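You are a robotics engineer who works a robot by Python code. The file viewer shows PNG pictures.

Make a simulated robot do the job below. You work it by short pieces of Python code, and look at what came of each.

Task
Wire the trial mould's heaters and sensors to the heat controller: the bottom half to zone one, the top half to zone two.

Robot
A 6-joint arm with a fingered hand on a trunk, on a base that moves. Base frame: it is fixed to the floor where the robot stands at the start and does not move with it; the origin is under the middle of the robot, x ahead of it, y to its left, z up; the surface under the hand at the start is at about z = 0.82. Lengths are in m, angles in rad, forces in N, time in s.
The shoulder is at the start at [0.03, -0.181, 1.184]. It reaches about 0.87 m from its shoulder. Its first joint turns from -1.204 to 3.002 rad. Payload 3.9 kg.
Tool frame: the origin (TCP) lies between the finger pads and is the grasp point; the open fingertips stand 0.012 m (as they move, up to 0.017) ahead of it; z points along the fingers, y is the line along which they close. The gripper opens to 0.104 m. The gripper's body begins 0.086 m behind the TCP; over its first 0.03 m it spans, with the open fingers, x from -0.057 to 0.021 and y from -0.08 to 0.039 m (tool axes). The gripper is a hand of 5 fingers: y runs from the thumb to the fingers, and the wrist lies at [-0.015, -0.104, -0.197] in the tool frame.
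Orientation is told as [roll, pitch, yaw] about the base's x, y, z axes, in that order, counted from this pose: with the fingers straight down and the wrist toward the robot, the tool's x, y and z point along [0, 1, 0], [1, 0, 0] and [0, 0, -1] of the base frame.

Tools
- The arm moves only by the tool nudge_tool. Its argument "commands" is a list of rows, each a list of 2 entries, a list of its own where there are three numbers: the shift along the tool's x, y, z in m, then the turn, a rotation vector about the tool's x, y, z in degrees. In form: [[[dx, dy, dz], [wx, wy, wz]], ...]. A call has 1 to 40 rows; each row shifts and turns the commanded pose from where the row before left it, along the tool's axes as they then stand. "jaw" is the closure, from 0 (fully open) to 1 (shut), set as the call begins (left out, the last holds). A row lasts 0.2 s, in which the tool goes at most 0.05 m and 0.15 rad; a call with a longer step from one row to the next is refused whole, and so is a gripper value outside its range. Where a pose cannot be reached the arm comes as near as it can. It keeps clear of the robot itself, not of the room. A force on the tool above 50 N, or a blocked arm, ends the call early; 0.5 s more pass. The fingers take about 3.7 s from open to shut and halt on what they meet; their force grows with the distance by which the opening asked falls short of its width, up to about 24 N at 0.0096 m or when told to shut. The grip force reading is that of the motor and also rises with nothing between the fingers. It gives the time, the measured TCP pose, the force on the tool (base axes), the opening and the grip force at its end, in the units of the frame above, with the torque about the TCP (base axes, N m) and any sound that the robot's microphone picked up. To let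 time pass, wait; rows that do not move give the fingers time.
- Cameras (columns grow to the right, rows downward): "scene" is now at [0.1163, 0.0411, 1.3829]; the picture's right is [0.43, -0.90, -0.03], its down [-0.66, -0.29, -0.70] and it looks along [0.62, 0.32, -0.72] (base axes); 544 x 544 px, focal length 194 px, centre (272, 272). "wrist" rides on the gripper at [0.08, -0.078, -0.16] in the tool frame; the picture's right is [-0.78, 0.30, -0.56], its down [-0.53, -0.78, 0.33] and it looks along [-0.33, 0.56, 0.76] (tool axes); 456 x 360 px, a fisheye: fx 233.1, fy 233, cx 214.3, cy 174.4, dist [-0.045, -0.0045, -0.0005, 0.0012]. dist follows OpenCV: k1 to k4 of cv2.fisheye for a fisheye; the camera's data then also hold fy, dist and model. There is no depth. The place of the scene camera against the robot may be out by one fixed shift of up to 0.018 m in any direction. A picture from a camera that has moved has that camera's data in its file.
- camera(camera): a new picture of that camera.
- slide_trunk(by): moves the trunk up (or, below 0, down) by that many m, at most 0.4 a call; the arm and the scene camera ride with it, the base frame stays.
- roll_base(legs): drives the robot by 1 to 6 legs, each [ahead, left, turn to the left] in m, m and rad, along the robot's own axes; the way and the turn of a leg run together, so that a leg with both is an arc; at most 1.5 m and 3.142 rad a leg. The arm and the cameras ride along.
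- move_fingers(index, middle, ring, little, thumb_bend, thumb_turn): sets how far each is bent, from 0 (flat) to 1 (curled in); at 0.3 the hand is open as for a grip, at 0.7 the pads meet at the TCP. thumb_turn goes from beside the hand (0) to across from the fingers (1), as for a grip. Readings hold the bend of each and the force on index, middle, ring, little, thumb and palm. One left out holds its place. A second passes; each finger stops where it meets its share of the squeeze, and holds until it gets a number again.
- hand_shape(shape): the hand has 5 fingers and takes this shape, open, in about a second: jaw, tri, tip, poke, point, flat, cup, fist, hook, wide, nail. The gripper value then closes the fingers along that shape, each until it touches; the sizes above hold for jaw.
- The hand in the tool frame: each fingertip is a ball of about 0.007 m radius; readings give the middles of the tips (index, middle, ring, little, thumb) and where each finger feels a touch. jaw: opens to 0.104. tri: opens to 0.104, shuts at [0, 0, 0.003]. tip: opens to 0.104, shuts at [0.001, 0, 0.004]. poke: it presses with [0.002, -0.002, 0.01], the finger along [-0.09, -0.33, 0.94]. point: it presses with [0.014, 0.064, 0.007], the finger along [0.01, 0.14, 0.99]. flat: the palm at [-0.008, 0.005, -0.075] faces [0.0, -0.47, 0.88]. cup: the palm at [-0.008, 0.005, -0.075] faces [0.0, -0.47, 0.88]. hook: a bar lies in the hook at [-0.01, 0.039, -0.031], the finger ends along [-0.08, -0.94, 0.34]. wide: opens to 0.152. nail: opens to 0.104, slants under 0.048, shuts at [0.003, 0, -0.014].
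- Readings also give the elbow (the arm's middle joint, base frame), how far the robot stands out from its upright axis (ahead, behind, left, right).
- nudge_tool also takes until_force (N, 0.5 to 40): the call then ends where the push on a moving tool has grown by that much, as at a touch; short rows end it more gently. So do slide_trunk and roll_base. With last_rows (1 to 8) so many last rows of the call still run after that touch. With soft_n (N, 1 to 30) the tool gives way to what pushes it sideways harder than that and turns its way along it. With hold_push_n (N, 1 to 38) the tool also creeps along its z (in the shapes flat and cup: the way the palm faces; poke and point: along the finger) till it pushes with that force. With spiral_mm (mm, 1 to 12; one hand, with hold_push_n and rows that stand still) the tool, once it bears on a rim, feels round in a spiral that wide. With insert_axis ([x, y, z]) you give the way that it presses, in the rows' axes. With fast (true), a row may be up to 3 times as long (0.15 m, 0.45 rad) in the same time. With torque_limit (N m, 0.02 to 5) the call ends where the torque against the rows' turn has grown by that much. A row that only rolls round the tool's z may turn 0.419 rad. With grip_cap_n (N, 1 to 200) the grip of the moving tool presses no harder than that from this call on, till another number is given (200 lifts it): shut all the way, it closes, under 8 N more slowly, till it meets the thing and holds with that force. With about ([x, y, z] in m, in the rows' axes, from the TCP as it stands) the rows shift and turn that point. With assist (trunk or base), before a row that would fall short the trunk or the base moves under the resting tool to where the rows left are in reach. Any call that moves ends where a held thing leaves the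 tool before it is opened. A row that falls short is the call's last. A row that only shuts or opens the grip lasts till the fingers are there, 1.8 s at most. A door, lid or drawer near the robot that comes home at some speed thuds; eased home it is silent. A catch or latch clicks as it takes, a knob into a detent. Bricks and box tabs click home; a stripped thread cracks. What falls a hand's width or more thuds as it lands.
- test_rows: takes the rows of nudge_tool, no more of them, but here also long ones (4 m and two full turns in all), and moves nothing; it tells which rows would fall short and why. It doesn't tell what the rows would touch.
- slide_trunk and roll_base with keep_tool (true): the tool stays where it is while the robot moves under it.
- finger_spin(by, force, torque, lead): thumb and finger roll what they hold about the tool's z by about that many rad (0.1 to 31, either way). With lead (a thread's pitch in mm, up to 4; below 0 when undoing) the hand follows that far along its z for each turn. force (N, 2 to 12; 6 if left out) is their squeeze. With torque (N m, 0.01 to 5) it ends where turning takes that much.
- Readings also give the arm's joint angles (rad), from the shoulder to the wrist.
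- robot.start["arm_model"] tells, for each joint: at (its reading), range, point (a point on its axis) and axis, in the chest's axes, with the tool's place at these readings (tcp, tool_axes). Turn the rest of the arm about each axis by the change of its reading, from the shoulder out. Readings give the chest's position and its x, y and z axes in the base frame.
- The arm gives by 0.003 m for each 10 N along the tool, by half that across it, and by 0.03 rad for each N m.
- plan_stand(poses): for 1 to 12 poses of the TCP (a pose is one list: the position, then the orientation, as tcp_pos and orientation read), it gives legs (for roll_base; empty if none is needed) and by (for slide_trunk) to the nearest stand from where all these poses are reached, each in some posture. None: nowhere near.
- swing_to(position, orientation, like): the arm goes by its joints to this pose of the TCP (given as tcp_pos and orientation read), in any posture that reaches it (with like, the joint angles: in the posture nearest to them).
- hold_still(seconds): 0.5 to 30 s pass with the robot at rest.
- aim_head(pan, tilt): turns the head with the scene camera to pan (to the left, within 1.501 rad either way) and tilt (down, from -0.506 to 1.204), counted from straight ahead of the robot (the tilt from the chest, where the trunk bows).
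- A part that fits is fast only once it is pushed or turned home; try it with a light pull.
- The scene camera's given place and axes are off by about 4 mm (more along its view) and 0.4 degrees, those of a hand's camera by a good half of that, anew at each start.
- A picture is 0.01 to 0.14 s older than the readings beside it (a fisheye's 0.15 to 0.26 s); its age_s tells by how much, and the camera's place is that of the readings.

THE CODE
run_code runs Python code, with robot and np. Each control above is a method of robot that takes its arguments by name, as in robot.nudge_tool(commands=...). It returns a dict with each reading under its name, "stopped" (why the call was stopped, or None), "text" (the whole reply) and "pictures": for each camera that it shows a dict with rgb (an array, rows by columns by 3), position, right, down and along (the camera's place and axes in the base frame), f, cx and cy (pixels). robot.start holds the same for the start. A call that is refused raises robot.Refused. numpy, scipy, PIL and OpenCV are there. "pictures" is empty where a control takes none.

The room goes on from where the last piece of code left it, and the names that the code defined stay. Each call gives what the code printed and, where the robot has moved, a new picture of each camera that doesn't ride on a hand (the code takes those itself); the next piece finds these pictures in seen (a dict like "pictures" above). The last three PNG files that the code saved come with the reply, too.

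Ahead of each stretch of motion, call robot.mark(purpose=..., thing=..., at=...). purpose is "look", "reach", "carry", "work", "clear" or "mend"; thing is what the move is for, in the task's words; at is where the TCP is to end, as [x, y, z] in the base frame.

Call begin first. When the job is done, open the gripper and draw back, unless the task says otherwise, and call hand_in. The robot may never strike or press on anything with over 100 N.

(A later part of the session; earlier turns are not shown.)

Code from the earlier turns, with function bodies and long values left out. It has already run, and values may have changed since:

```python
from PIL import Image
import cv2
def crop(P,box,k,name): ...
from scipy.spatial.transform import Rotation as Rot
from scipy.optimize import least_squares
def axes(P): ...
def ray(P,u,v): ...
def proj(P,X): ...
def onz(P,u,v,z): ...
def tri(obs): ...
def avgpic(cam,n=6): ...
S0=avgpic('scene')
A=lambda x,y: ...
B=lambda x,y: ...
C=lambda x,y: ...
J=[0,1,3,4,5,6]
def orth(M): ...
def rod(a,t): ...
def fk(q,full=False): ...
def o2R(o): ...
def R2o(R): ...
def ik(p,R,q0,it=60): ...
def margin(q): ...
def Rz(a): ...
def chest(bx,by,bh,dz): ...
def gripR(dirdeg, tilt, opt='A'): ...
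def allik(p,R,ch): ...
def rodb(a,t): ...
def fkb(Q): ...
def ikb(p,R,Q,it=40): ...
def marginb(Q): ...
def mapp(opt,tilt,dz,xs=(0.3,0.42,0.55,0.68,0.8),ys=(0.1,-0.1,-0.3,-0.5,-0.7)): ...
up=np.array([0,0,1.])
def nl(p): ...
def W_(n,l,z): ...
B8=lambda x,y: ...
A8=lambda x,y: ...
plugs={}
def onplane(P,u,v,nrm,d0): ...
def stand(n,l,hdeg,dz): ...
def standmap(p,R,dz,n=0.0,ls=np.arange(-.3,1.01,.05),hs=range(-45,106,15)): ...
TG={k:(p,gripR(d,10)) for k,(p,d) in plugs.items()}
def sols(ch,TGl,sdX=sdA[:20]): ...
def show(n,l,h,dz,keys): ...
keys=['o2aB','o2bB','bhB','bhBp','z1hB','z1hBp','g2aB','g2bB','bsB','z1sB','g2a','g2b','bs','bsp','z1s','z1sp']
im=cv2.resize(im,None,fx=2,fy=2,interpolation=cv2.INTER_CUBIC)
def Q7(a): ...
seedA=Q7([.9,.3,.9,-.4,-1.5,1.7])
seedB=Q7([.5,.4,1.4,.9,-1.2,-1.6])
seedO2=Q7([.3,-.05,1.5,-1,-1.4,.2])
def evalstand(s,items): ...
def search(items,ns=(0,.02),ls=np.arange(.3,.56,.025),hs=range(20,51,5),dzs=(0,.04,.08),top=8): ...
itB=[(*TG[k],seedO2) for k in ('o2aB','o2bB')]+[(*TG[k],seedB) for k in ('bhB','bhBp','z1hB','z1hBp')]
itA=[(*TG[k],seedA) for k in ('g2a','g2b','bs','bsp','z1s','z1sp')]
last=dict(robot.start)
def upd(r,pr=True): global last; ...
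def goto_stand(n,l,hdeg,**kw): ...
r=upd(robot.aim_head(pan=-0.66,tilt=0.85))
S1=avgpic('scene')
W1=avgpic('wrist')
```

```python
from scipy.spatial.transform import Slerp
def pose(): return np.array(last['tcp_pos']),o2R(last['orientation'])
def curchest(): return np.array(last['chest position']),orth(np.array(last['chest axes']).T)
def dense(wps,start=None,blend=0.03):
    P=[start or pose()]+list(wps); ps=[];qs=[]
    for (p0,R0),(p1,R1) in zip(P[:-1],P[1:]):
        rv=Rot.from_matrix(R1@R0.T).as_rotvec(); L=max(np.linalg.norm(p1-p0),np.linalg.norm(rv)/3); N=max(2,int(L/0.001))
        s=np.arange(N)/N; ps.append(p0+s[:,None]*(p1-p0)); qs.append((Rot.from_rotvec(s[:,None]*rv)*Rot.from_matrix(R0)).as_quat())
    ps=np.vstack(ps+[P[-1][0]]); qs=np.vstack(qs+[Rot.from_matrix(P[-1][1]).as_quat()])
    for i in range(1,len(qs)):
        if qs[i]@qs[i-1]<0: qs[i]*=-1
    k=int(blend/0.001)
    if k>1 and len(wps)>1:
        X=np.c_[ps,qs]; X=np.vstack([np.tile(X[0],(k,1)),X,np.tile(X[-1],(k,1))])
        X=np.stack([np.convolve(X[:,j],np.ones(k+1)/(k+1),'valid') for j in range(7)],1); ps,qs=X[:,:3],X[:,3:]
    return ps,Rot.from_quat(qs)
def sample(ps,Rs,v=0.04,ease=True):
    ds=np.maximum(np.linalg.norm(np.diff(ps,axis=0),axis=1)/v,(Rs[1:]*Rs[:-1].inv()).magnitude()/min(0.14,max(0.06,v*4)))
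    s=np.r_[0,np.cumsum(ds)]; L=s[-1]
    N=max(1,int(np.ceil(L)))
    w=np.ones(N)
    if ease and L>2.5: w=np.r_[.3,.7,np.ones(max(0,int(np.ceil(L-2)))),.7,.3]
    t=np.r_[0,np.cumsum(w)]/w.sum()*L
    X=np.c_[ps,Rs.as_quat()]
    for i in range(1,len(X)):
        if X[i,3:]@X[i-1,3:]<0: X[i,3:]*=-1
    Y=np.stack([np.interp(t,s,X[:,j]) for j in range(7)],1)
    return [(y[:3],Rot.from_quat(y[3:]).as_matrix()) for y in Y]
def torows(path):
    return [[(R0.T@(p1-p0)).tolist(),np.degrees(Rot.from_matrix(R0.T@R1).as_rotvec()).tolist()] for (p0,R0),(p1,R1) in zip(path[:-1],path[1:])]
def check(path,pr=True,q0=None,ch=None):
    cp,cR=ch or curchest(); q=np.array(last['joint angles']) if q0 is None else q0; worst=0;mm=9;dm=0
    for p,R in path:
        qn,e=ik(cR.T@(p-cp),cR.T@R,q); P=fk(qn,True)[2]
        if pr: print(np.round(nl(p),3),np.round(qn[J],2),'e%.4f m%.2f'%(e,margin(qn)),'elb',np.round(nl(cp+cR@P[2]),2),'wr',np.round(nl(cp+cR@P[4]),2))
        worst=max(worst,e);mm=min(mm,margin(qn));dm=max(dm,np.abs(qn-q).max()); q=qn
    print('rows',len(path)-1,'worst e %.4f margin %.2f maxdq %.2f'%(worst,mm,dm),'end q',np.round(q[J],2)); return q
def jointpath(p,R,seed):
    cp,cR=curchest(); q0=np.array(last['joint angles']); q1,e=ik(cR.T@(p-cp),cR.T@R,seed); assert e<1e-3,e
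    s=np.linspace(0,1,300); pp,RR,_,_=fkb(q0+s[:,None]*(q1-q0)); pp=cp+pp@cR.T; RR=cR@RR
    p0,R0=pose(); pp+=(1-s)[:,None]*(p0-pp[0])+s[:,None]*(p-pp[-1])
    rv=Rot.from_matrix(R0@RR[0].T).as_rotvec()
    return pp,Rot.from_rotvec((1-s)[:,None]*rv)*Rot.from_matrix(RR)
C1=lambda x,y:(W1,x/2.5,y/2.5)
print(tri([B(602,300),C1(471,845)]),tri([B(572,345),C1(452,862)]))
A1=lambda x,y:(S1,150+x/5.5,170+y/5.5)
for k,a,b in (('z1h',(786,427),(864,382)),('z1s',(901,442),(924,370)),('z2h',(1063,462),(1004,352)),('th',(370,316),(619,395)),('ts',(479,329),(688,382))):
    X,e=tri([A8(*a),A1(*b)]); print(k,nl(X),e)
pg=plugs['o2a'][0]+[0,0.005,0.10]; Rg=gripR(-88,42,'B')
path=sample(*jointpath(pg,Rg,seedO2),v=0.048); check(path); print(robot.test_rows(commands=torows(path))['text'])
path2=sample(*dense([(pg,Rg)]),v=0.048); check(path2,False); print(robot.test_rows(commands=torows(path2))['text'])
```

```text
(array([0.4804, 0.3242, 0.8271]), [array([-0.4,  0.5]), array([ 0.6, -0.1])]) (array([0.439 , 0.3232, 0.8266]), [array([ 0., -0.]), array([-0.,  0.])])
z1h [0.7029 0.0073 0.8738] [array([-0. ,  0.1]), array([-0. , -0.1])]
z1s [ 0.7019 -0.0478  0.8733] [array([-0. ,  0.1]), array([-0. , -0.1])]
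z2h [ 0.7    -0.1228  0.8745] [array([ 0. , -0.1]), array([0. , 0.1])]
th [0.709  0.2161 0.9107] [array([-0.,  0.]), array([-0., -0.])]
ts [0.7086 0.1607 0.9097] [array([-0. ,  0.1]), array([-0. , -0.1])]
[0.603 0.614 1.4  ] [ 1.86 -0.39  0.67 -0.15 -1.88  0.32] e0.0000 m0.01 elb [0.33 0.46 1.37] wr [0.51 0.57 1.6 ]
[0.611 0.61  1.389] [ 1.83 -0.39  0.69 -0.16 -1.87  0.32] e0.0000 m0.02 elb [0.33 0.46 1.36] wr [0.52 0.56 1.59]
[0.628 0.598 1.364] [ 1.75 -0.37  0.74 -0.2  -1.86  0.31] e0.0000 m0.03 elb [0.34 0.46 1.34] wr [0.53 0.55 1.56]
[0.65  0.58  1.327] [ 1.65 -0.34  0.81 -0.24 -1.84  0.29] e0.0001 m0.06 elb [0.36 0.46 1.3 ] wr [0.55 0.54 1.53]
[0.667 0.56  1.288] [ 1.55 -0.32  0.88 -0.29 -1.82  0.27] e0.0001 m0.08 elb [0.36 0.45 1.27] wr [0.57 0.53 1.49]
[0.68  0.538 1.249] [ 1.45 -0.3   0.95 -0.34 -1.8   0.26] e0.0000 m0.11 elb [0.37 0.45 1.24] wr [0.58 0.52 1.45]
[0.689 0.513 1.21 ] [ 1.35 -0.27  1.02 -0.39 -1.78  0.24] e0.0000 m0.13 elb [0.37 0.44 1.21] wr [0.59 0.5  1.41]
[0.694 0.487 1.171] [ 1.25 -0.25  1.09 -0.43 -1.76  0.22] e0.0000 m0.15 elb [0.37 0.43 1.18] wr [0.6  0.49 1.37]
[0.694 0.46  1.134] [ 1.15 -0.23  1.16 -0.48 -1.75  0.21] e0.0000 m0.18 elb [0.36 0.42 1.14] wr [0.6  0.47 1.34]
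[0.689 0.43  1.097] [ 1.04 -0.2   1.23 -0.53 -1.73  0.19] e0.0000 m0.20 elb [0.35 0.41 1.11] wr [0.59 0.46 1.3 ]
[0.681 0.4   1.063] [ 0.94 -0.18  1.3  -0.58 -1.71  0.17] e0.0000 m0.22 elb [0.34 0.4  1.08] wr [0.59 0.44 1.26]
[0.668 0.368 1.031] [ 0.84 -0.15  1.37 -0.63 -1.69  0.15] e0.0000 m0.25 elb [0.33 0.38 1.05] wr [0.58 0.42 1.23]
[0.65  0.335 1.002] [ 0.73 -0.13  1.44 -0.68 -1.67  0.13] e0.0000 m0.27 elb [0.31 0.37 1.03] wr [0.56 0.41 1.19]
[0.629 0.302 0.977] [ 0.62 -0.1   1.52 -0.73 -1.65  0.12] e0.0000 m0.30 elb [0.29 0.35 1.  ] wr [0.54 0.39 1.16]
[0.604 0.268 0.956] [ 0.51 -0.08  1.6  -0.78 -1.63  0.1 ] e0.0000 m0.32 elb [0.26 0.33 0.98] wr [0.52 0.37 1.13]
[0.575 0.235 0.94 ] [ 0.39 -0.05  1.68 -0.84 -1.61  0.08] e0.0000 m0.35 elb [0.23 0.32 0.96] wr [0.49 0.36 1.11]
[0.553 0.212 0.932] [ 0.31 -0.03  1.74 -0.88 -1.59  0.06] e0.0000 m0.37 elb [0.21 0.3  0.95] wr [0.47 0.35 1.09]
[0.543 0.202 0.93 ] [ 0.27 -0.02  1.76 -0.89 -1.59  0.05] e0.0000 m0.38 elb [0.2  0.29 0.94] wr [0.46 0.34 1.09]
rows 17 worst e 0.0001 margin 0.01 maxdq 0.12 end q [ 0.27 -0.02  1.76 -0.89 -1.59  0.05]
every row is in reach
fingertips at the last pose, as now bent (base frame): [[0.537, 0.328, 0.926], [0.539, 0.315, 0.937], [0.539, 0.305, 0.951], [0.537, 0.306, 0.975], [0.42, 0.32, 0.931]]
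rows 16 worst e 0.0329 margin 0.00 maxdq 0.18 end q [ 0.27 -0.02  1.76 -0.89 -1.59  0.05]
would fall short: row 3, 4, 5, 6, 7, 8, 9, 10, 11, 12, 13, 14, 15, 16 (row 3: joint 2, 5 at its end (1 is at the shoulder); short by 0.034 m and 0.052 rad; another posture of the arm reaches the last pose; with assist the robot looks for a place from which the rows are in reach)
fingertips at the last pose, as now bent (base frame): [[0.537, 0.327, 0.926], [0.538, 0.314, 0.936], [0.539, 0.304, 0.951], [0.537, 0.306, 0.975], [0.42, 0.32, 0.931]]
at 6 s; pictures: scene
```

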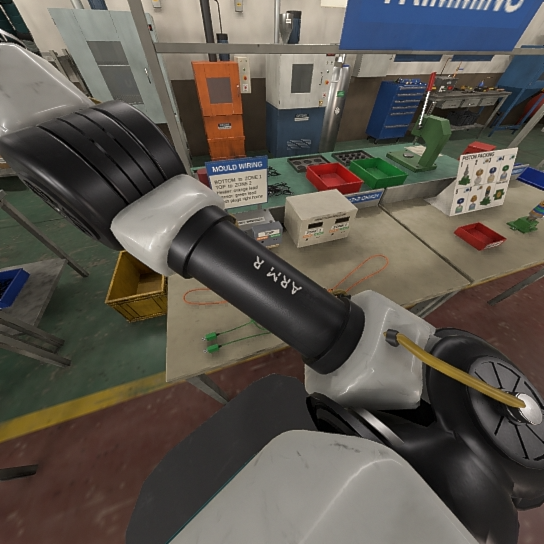

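```python
def run(path,**kw):
    global cmd
    r=upd(robot.nudge_tool(commands=torows(path),**kw)); cmd=path[-1]
    p,R=pose(); print(' err mm',np.round(nl(p-cmd[0])*1000,1),'deg',np.round(np.degrees(nl(Rot.from_matrix(R@cmd[1].T).as_rotvec())),2),'q',r['joint angles'])
    return r
def wpic(n=4):
    P=avgpic('wrist',n); P['tcp']=pose(); return P
robot.mark(purpose='reach',thing='orange heater lead plug',at=[0.481,0.324,0.834])
upd(robot.hand_shape(shape='tip'))
path=sample(*jointpath(pg,Rg,seedO2),v=0.048)
r=run(path,jaw=0.63)
print(r['text'])
W2=wpic(); S2=avgpic('scene')
crop(W2,(0,0,456,360),2.5,'a.png'); crop(W2,(70,140,210,270),8,'b.png'); crop(S2,(170,170,380,370),5.5,'c.png')
```

```text
t 7.1 stop None tcp nl [0.6025 0.6142 1.4002] ori [0.003, 0.0, 0.561] F(nlz) [0.2 0.1 0.1] w 0.1031 gf 0.0
t 11.8 stop None tcp nl [0.5434 0.2041 0.9333] ori [-0.736, 0.002, 0.032] F(nlz) [-0.3  0.8  0. ] w 0.0384 gf 0.1
 err mm [0.2 1.8 3.3] deg [-0.14  0.17 -0.15] q [0.278, -0.044, 0.0, 1.768, -0.916, -1.597, 0.038]
t: 11.8
tcp_pos: [0.4807, 0.3253, 0.9333]
orientation: [-0.736, 0.002, 0.032]
force: [-0.5, 0.7, 0.0]
ft_torque: [-0.02, 0.0, -0.02]
gripper_width: 0.0384
grip_force: 0.1
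shape: tip
bend: [0.55, 0.93, 0.95, 0.96, 0.56, 1.0]
finger forces: [0.0, 0.1, 0.0, 0.1, 0.1, 0.0]
fingertips: [[0.0013, 0.0251, 0.004], [-0.0088, -0.0044, -0.0465], [-0.0247, -0.0062, -0.0555], [-0.0368, -0.0085, -0.062], [-0.0007, -0.0268, 0.003]]
joint angles: [0.278, -0.044, 0.0, 1.768, -0.916, -1.597, 0.038]
elbow: [0.1241, 0.3366, 0.9431]
joints allow a turn about the tool's z of: [1.396, -0.873]
trunk travel left (down, up): [-0.361, 0.096]
robot x, y, heading: [-0.0736, 0.4105, 0.562]
stands out: [0.491, 0.297, 0.284, 0.394]
chest position: [-0.0902, 0.3989, 1.2569]
chest axes: [[0.8466, 0.5316, -0.0267], [-0.5317, 0.8469, 0.002], [0.0237, 0.0125, 0.9996]]
head pan, tilt: [-0.658, 0.848]
at 12 s; pictures: scene, a.png, b.png, c.png
```

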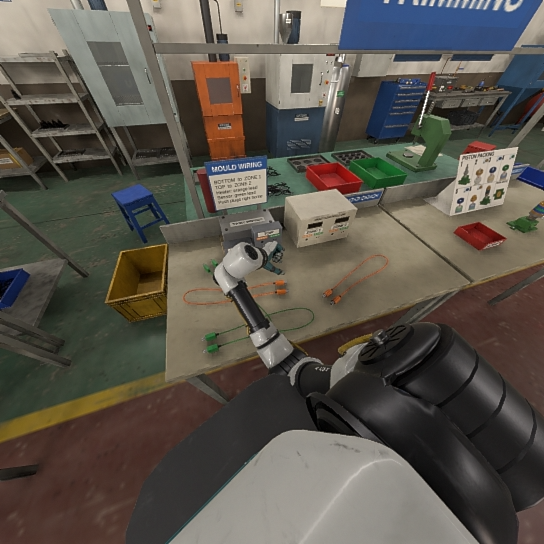

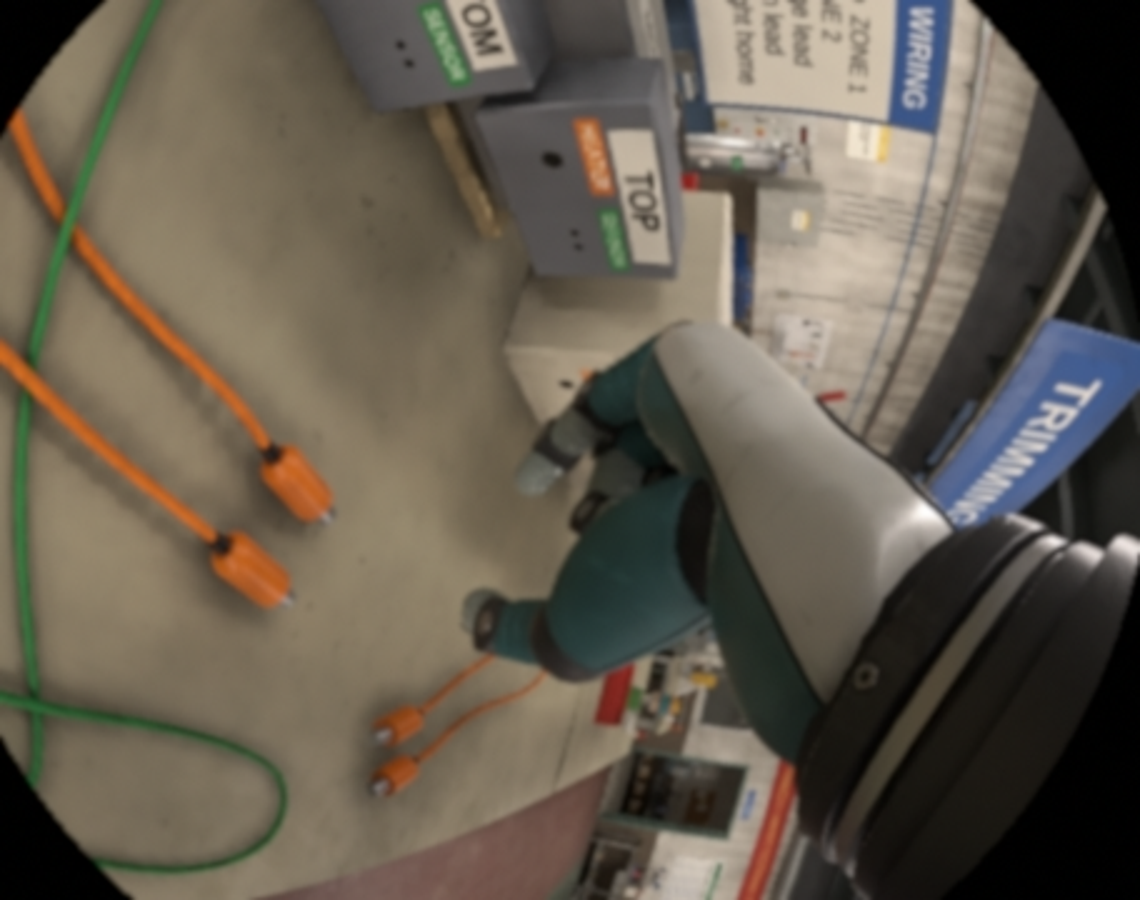

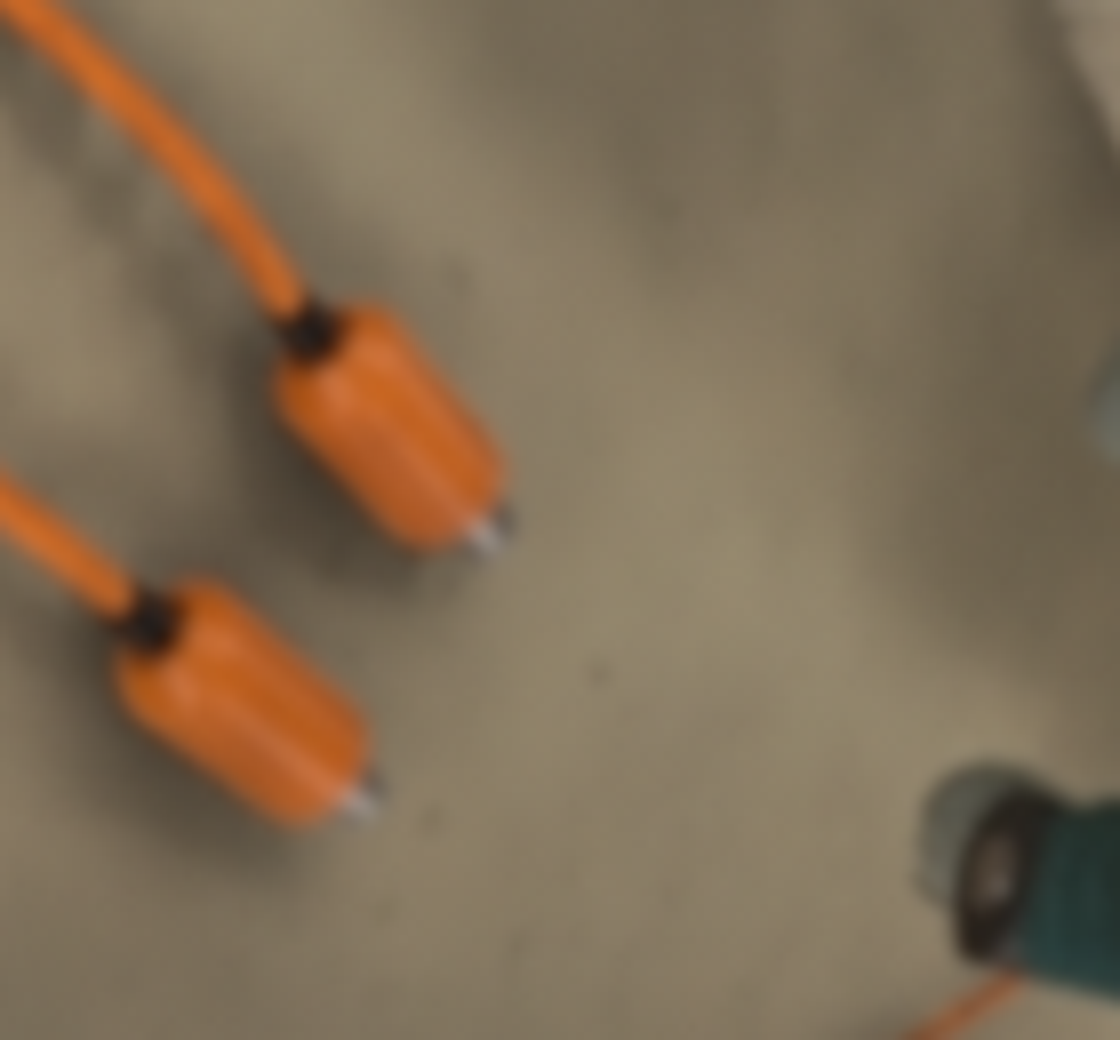

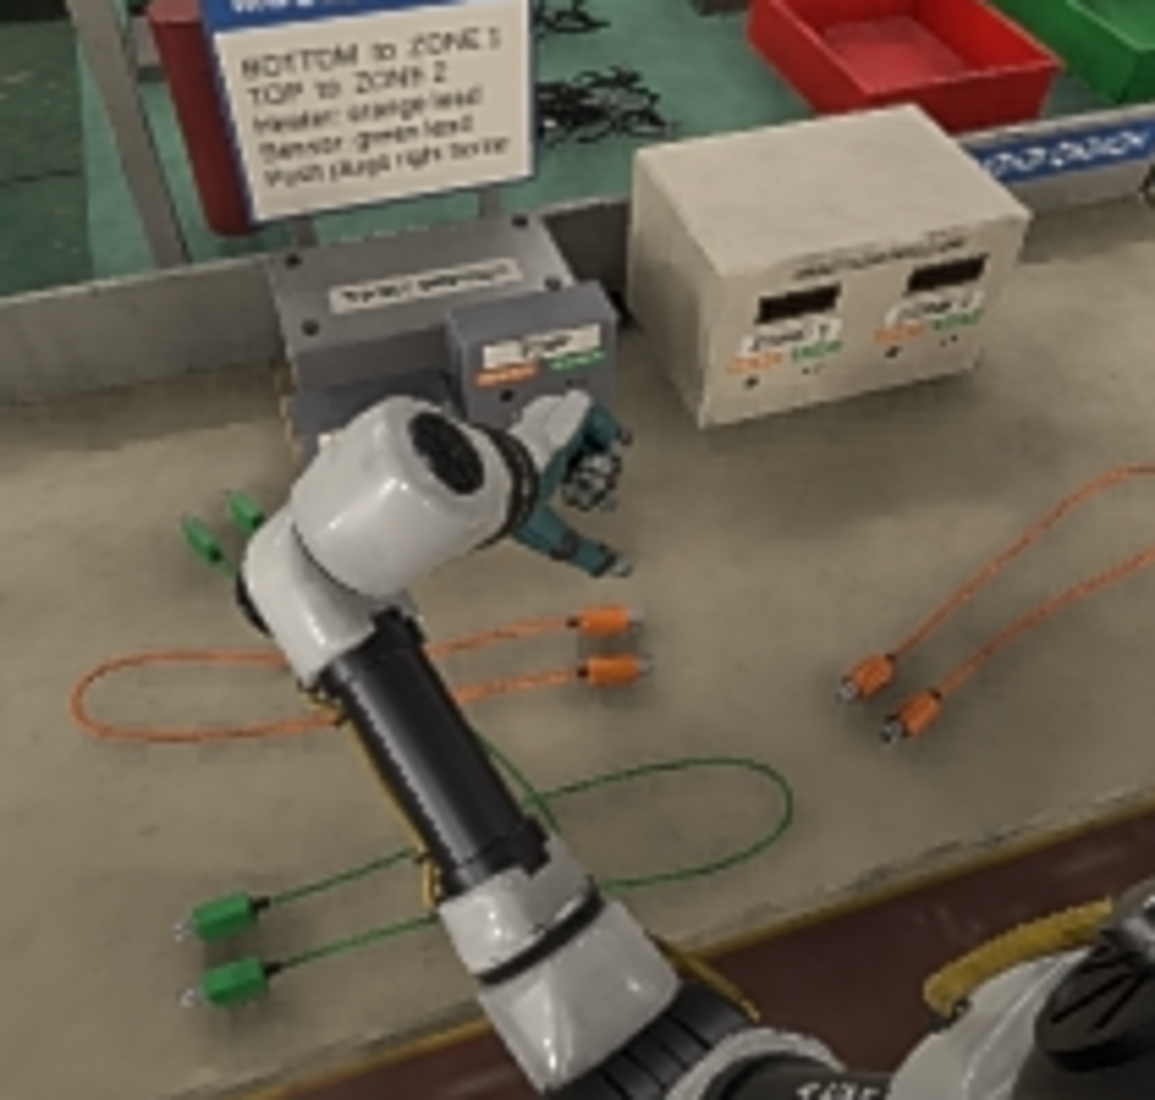

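```python
def projN(P,X):
    d=(np.asarray(X)-P['position'])@axes(P)
    if P.get('model')=='fisheye':
        r=np.hypot(d[:,0],d[:,1]); th=np.arctan2(r,d[:,2]); k=P['dist']
        rd=th*(1+k[0]*th**2+k[1]*th**4+k[2]*th**6+k[3]*th**8)
        return np.c_[P['cx']+P['f']*rd*d[:,0]/r,P['cy']+P['fy']*rd*d[:,1]/r]
    return np.c_[P['cx']+P['f']*d[:,0]/d[:,2],P['cy']+P['f']*d[:,1]/d[:,2]]
from scipy import ndimage as ndi
def sharp(rgb,s=1.0,it=12):
    o=(rgb.astype(float)+2); e=o.copy()
    for _ in range(it): e*=ndi.gaussian_filter(o/ndi.gaussian_filter(e,(s,s,0)),(s,s,0))
    return np.clip(e-2,0,255).astype(np.uint8)
def view(P,c,half,k,name=None,lines=(),dots=(),sh=True,gain=1.0):
    c=np.asarray(c,float)
    if len(c)==3: c=proj(P,c)
    x0,y0=int(round(c[0]-half)),int(round(c[1]-half))
    rgb=sharp(P['rgb']) if (sh and P.get('model')) else P['rgb']
    im=np.array(Image.fromarray(rgb).crop((x0,y0,x0+2*half,y0+2*half)).resize((2*half*k,2*half*k),Image.BICUBIC))
    im=np.ascontiguousarray(np.clip(im*gain,0,255).astype(np.uint8))
    for L in lines:
        u=(projN(P,L)-[x0,y0])*k; cv2.polylines(im,[np.round(u).astype(np.int32)],False,(0,255,255),1,cv2.LINE_AA)
    for D in dots:
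        u=(proj(P,D)-[x0,y0])*k; cv2.circle(im,(int(u[0]),int(u[1])),3,(255,0,255),-1)
    if name: Image.fromarray(im).save(name); print(name,'origin',x0,y0,'k',k)
    return im
def ring(P,c,r):
    d=c-P['position']; d/=np.linalg.norm(d); a=np.cross(d,[.3,.5,.8]); a/=np.linalg.norm(a); b=np.cross(d,a); t=np.linspace(0,2*np.pi,30)[:,None]
    return c+r*(np.cos(t)*a+np.sin(t)*b)
def boxlines(c,R,dims):
    h=np.array(dims)/2; out=[]
    for ax in range(3):
        o=[i for i in range(3) if i!=ax]
        for s1 in (-1,1):
            for s2 in (-1,1):
                a=np.zeros(3); a[o[0]]=s1;a[o[1]]=s2; b=a.copy(); a[ax]=-1;b[ax]=1; out.append(np.array([c+R@(a*h),c+R@(b*h)]))
    return out
def score(rgb,col):
    f=rgb.astype(float)
    return (f[...,0]-f[...,1]) if col=='o' else (f[...,1]-f[...,0])
def blob(P,X,col,half=35,k=6,th=None,opn=3.0):
    c=proj(P,X); x0,y0=int(c[0]-half),int(c[1]-half)
    rgb=sharp(P['rgb'],it=6) if P.get('model') else P['rgb']
    im=np.array(Image.fromarray(rgb).crop((x0,y0,x0+2*half,y0+2*half)).resize((2*half*k,2*half*k),Image.BICUBIC))
    s=score(im,col); m=(s>(th or (48 if col=='o' else 25))).astype(np.uint8)
    r=int(opn*k/2); m=cv2.morphologyEx(m,cv2.MORPH_OPEN,cv2.getStructuringElement(cv2.MORPH_ELLIPSE,(2*r+1,2*r+1)))
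    cs,_=cv2.findContours(m,cv2.RETR_EXTERNAL,cv2.CHAIN_APPROX_NONE)
    cc=tuple(map(float,(c-[x0,y0])*k)); b=max(cs,key=lambda q:cv2.pointPolygonTest(q,cc,True))
    return (b[:,0]+.5)/k+[x0,y0]
DIRS=np.array([[np.cos(a),np.sin(a)] for a in np.linspace(0,2*np.pi,48,endpoint=False)])
SG=np.array([[a,b,c] for a in(-1,1) for b in(-1,1) for c in(-1,1)])
SPH=Rot.random(150,random_state=0).apply([0,0,1])
def boxpts(c,R,dims,r): return ((SG*(np.array(dims)/2-r))[:,None]+r*SPH).reshape(-1,3)@R.T+c
p,R=W2['tcp']
Xa=np.array([.4804,.3242,.829]); Xb=np.array([.439,.3232,.829])
obs=[(P,i,blob(P,X,'o',opn=(3 if P is W2 else 1)),w) for P,w in ((W2,1),(W1,.7),(S0,.4),(S2,.4)) for i,X in enumerate((Xa,Xb))]
def res(x):
    out=[]
    for P,i,ct,w in obs:
        c=np.r_[x[3*i:3*i+2],x[6]]; e=(projN(P,boxpts(c,Rz(x[3*i+2]),x[7:10],0.003))@DIRS.T).max(0)-(ct@DIRS.T).max(0)
        if P is not W2: e-=e.mean()
        out.append(w*e)
    return np.concatenate(out)
f=least_squares(res,[*Xa[:2],-1.54,*Xb[:2],-1.5,.829,.035,.02,.018],x_scale=[.001,.001,.05]*2+[.001]*4,diff_step=1e-4); x=f.x
print(x,np.degrees(x[[2,5]]),np.sqrt(np.mean(f.fun**2)))
L=boxlines(np.r_[x[:2],x[6]],Rz(x[2]),x[7:10])+boxlines(np.r_[x[3:5],x[6]],Rz(x[5]),x[7:10])
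ft=np.array(last['fingertips'])
view(W2,(155,215),80,7,'a.png',L+[ring(W2,p+R@ft[i],.007) for i in (0,4)],gain=1.3)
view(W2,(165,297),35,14,'b.png',gain=1.3)
view(W2,(205,60),65,8,'c.png',gain=1.6);
```

```text
[ 0.4838  0.3237 -1.5668  0.4403  0.322  -1.5684  0.8251  0.033   0.0172  0.0158] [-89.7724 -89.8617] 0.39132557472296847
a.png origin 75 135 k 7
b.png origin 130 262 k 14
c.png origin 140 -5 k 8
at 12 s; pictures: a.png, b.png, c.png
```

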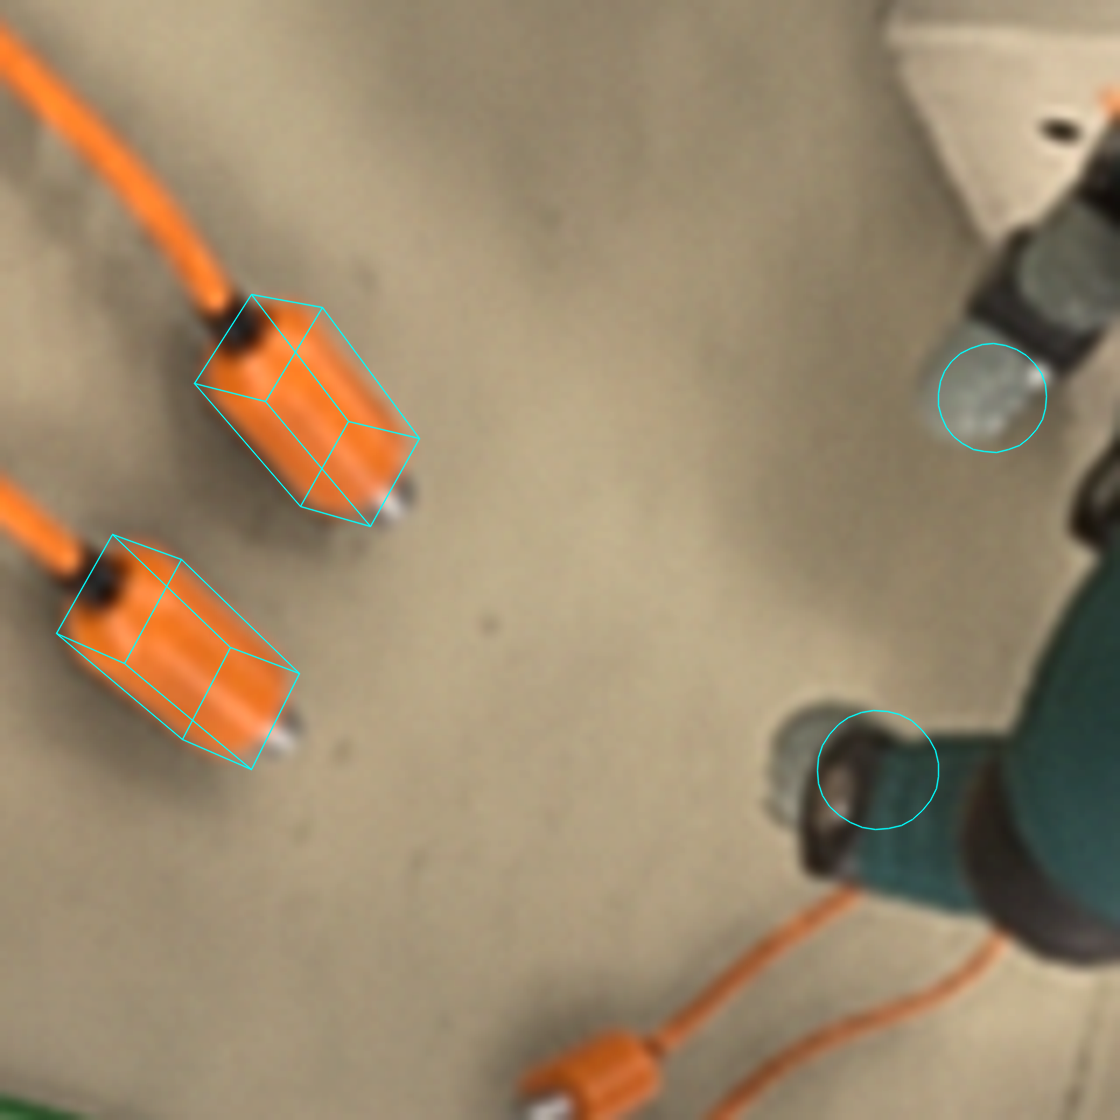

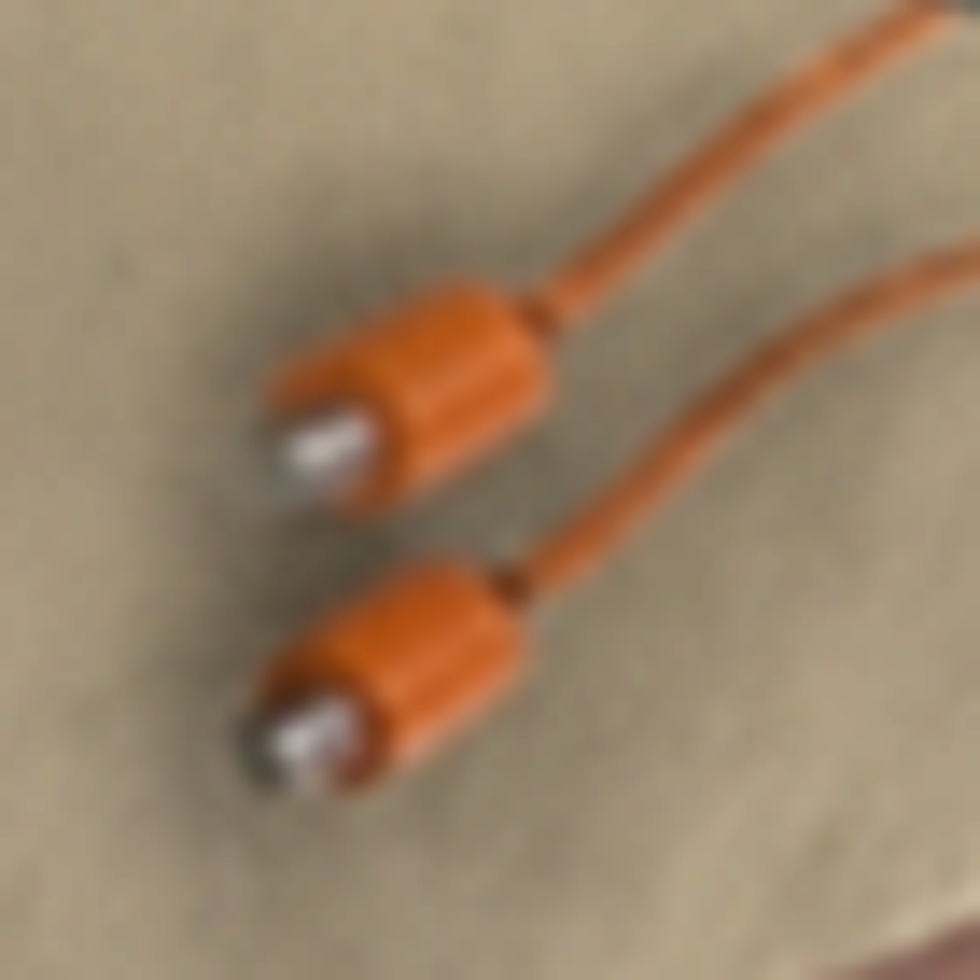

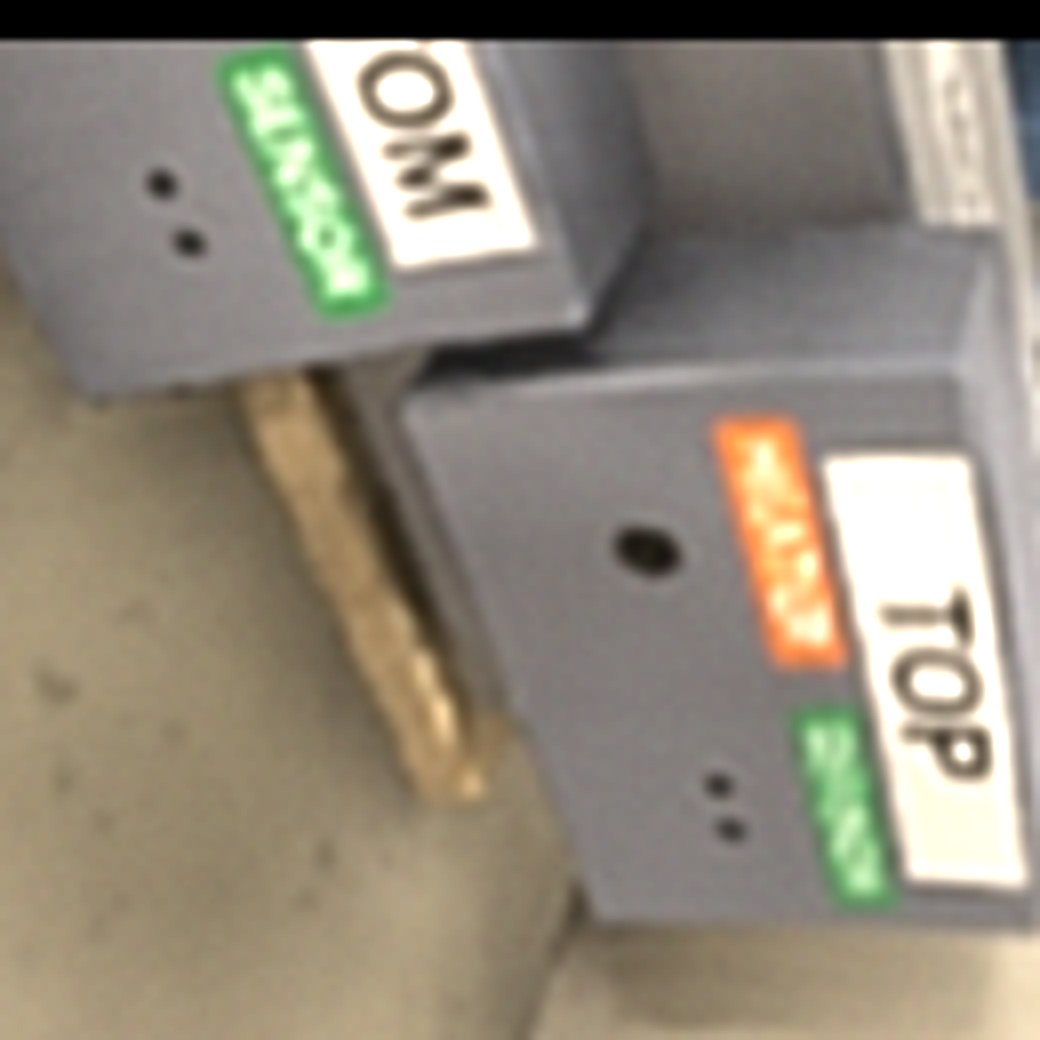

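```python
def go(wps,v=0.04,blend=0.03,**kw):
    path=sample(*dense(wps,blend=blend),v=v); check(path,False); return run(path,**kw)
def dvec(a): return np.array([np.cos(np.radians(a)),np.sin(np.radians(a)),0])
PIN=np.array([0.0003,-0.0008,0.0035])
Rg=gripR(-89.5,45,'B'); c=np.array([.4835,.3237,.828]); pg=c-0.003*dvec(-89.5)-Rg@PIN
go([(pg+[0,0,.028],Rg)],v=0.03,jaw=0.70)
W3=wpic()
obs+=[(W3,i,blob(W3,X,'o',opn=4),1) for i,X in enumerate((Xa,Xb))]
obs=[(P,i,ct,w if P.get('model') and P is not W1 else .15) for P,i,ct,w in obs]
def prism(c,R,L,r,n,ph):
    a=ph+np.arange(n)*2*np.pi/n; q=np.c_[np.zeros(n),r*np.cos(a),r*np.sin(a)]
    return np.vstack([q+[L/2,0,0],q-[L/2,0,0]])@R.T+c
for nm,mk in (('box',lambda c,R,x:boxpts(c,R,x[:3],0.003)),('hex',lambda c,R,x:prism(c,R,x[0],x[1]/2,6,0)),('oct',lambda c,R,x:prism(c,R,x[0],x[1]/2,8,np.pi/8)),('cyl',lambda c,R,x:prism(c,R,x[0],x[1]/2,32,0))):
    def res(x):
        out=[]
        for P,i,ct,w in obs:
            c=np.r_[x[3*i:3*i+2],x[6]]; e=(projN(P,mk(c,Rz(x[3*i+2]),x[7:10]))@DIRS.T).max(0)-(ct@DIRS.T).max(0)
            if w<1: e-=e.mean()
            out.append(w*e)
        return np.concatenate(out)
    f=least_squares(res,[*Xa[:2],-1.54,*Xb[:2],-1.5,.829,.035,.02,.018],x_scale=[.001,.001,.05]*2+[.001]*4,diff_step=1e-4); x=f.x
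    print(nm,x,np.degrees(x[[2,5]]),np.sqrt(np.mean(f.fun**2)))
p,R=W3['tcp']; ft=np.array(last['fingertips']); print(ft)
view(W3,(175,225),70,8,'a.png',[ring(W3,p+R@ft[i],.007) for i in (0,4)],gain=1.2);
```

```text
rows 3 worst e 0.0000 margin 0.36 maxdq 0.08 end q [ 0.23 -0.05  1.54 -0.98 -1.45  0.25]
t 13.7 stop None tcp nl [0.5461 0.2066 0.859 ] ori [-0.78, -0.003, 0.01] F(nlz) [ 0.   0.1 -0.5] w 0.0313 gf 0.1
 err mm [-1.5 -0.2  0.3] deg [ 0.26 -0.24  0.07] q [0.216, -0.047, 0.0, 1.56, -0.976, -1.456, 0.244]
box [ 0.4819  0.3285 -1.5357  0.4397  0.3263 -1.5532  0.8298  0.0333  0.0166  0.0141] [-87.9864 -88.9939] 0.5160013098214947
hex [ 0.4819  0.3287 -1.5341  0.4397  0.3265 -1.5204  0.8298  0.028   0.0192  0.018 ] [-87.896 -87.113] 0.4947822612015105
oct [ 0.4819  0.3287 -1.5297  0.4397  0.3264 -1.5387  0.8298  0.028   0.0188  0.018 ] [-87.6452 -88.1585] 0.4510902524478098
cyl [ 0.4819  0.3287 -1.532   0.4397  0.3264 -1.5303  0.8298  0.0279  0.0185  0.018 ] [-87.7746 -87.6824] 0.4292169507741302
[[-0.0001  0.0211  0.0038]
 [-0.0088 -0.0044 -0.0465]
 [-0.0247 -0.0062 -0.0555]
 [-0.0368 -0.0085 -0.062 ]
 [ 0.0003 -0.0233  0.0023]]
a.png origin 105 155 k 8
at 14 s; pictures: scene, a.png
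```

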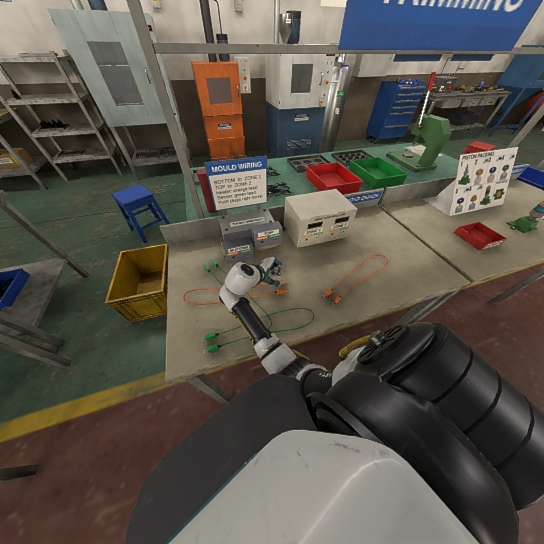

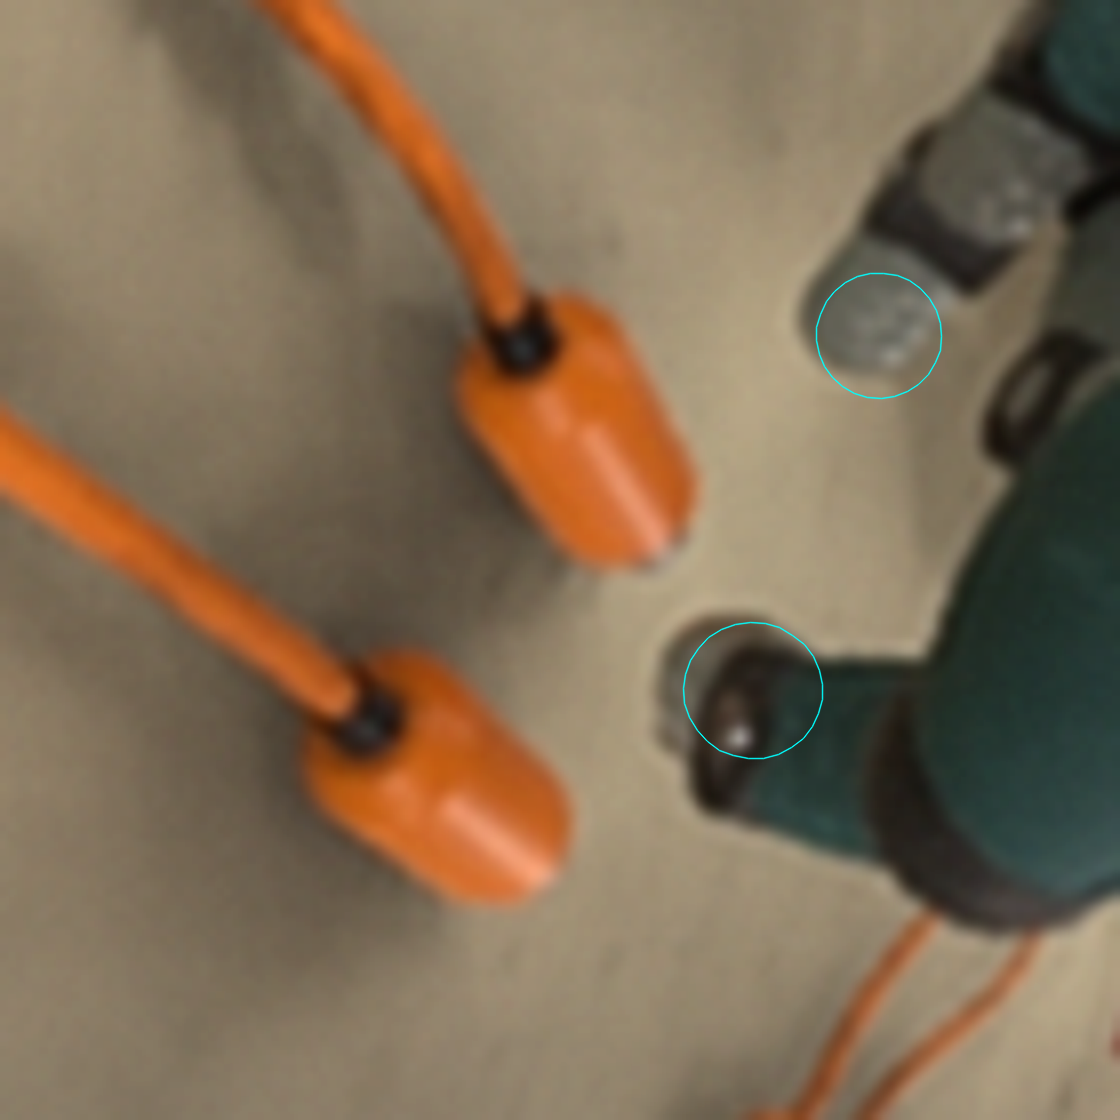

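```python
def line(p,R,step,start=None):
    p0,R0=start or pose(); N=max(1,int(np.ceil(np.linalg.norm(p-p0)/step))); rv=Rot.from_matrix(R@R0.T).as_rotvec()
    return [(p0+(p-p0)*i/N,Rot.from_rotvec(rv*i/N).as_matrix()@R0) for i in range(N+1)]
PIN=np.array([0.0003,-0.0008,0.0032])
Rg=gripR(-87.8,45,'B'); c=np.array([.4819,.3287,.8295]); pg=c-0.003*dvec(-87.8)-Rg@PIN
path=line(pg+[0,0,.008],Rg,.008)
path+=line(pg+[0,0,-.0005],Rg,.002,start=path[-1])[1:]
r=run(path,until_force=3)
print(r['finger forces'])
W4=wpic(); p,R=W4['tcp']; ft=np.array(last['fingertips']); print([p+R@ft[i] for i in (0,4)])
def cyl_lines(c,d,L=.029,r=.00925,pin=.014,rp=.004):
    a=np.cross(d,up); a/=np.linalg.norm(a); b=np.cross(a,d); t=np.linspace(0,2*np.pi,30)[:,None]; ci=np.cos(t)*a+np.sin(t)*b
    return [c-L/2*d+r*ci,c+L/2*d+r*ci,c+(L/2+pin)*d+rp*ci]
view(W4,(195,220),60,9,'a.png',[ring(W4,p+R@ft[i],.007) for i in (0,4)]+cyl_lines(c,dvec(-87.8))+cyl_lines(np.array([.4397,.3264,.8298]),dvec(-87.7)),gain=1.2);
```

```text
t 16.2 stop None tcp nl [0.5477 0.2111 0.8295] ori [-0.788, 0.002, 0.041] F(nlz) [ 0.7 -0.1  1.1] w 0.0318 gf 0.1
 err mm [ 0.6 -0.8 -2. ] deg [-0.12  0.14  0.15] q [0.195, -0.054, 0.0, 1.487, -0.991, -1.384, 0.298]
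[0.8, 0.0, 0.0, 0.0, 0.9, 0.0]
[array([0.5045, 0.3312, 0.8268]), array([0.4601, 0.3307, 0.8277])]
a.png origin 135 160 k 9
at 16 s; pictures: scene, a.png
```

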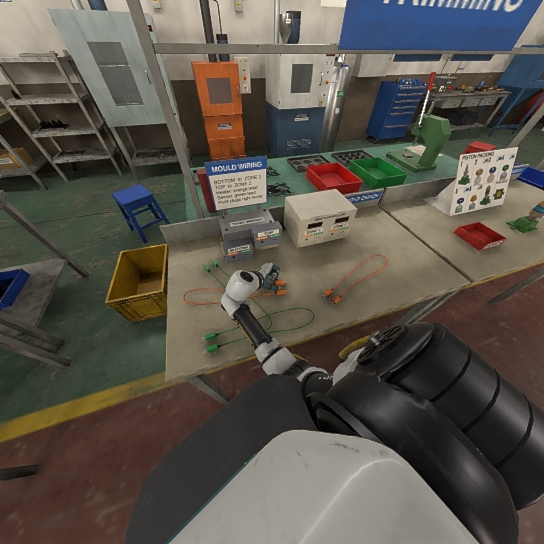

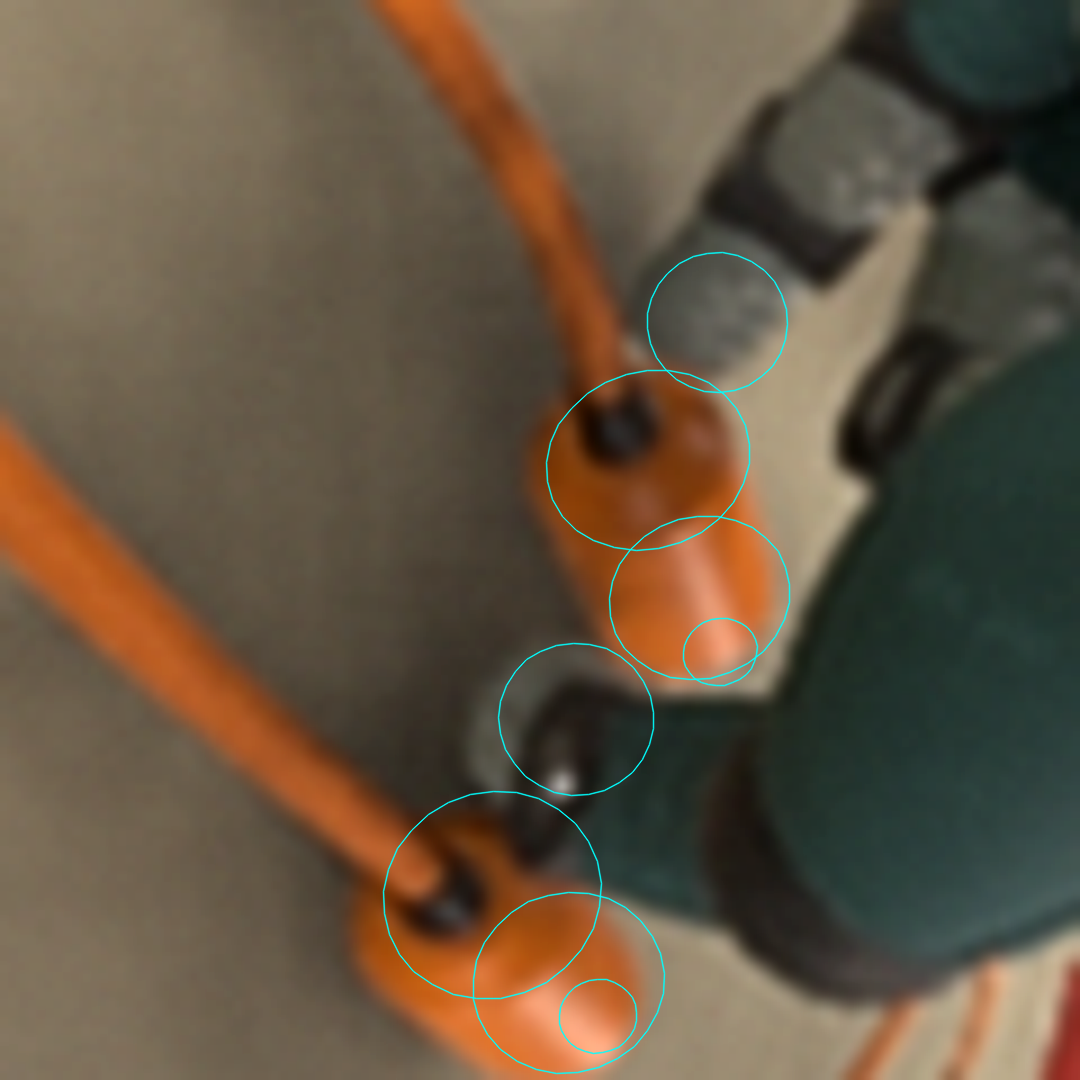

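```python
def rel(ds,**kw):
    p,R=pose(); path=[(p,R)]
    for d in ds: p=p+np.asarray(d,float); path.append((p,R))
    return run(path,**kw)
Z=np.zeros(3)
r=rel([[0,0,.0018],Z,Z,Z,Z],jaw=1.0)
print(r['text'])
W5=wpic(); p,R=W5['tcp']; ft=np.array(last['fingertips']); print([p+R@ft[i] for i in (0,4)])
view(W5,(195,220),60,9,'a.png',[ring(W5,p+R@ft[i],.007) for i in (0,4)]+cyl_lines(c,dvec(-87.8)),gain=1.2);
```

```text
t 17.7 stop None tcp nl [0.547  0.2116 0.8319] ori [-0.788, 0.002, 0.041] F(nlz) [1.2 0.1 0.8] w 0.0151 gf 11.0
 err mm [-0.7  0.6  0.6] deg [0. 0. 0.] q [0.195, -0.054, 0.0, 1.491, -0.991, -1.386, 0.297]
t: 17.7
tcp_pos: [0.4825, 0.3335, 0.8319]
orientation: [-0.788, 0.002, 0.041]
force: [1.1, 0.4, 0.8]
mean force: [0.23, 0.1, 1.13]
ft_torque: [0.01, 0.01, 0.0]
gripper_width: 0.0151
grip_force: 11.0
shape: tip
bend: [0.65, 0.95, 0.98, 0.99, 0.64, 1.0]
finger forces: [12.1, 0.1, 0.1, 0.0, 11.0, 0.0]
fingertips: [[0.0013, 0.0122, 0.0042], [-0.0084, -0.0044, -0.0506], [-0.0247, -0.0067, -0.0587], [-0.0359, -0.008, -0.0662], [0.0008, -0.0148, 0.0037]]
touch: [[0.0009, 0.0088, 0.0042], -, -, -, [-0.0009, -0.0105, 0.0021]]
joint angles: [0.195, -0.054, 0.0, 1.491, -0.991, -1.386, 0.297]
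elbow: [0.0979, 0.328, 0.934]
joints allow a turn about the tool's z of: [1.571, -1.745]
trunk travel left (down, up): [-0.361, 0.096]
robot x, y, heading: [-0.0737, 0.4105, 0.562]
stands out: [0.499, 0.297, 0.284, 0.384]
chest position: [-0.0907, 0.3988, 1.2569]
chest axes: [[0.8466, 0.5316, -0.0264], [-0.5317, 0.8469, 0.0019], [0.0233, 0.0124, 0.9997]]
head pan, tilt: [-0.658, 0.848]
[array([0.4948, 0.3319, 0.828 ]), array([0.4678, 0.3308, 0.8288])]
a.png origin 135 160 k 9
at 18 s; pictures: scene, a.png
```

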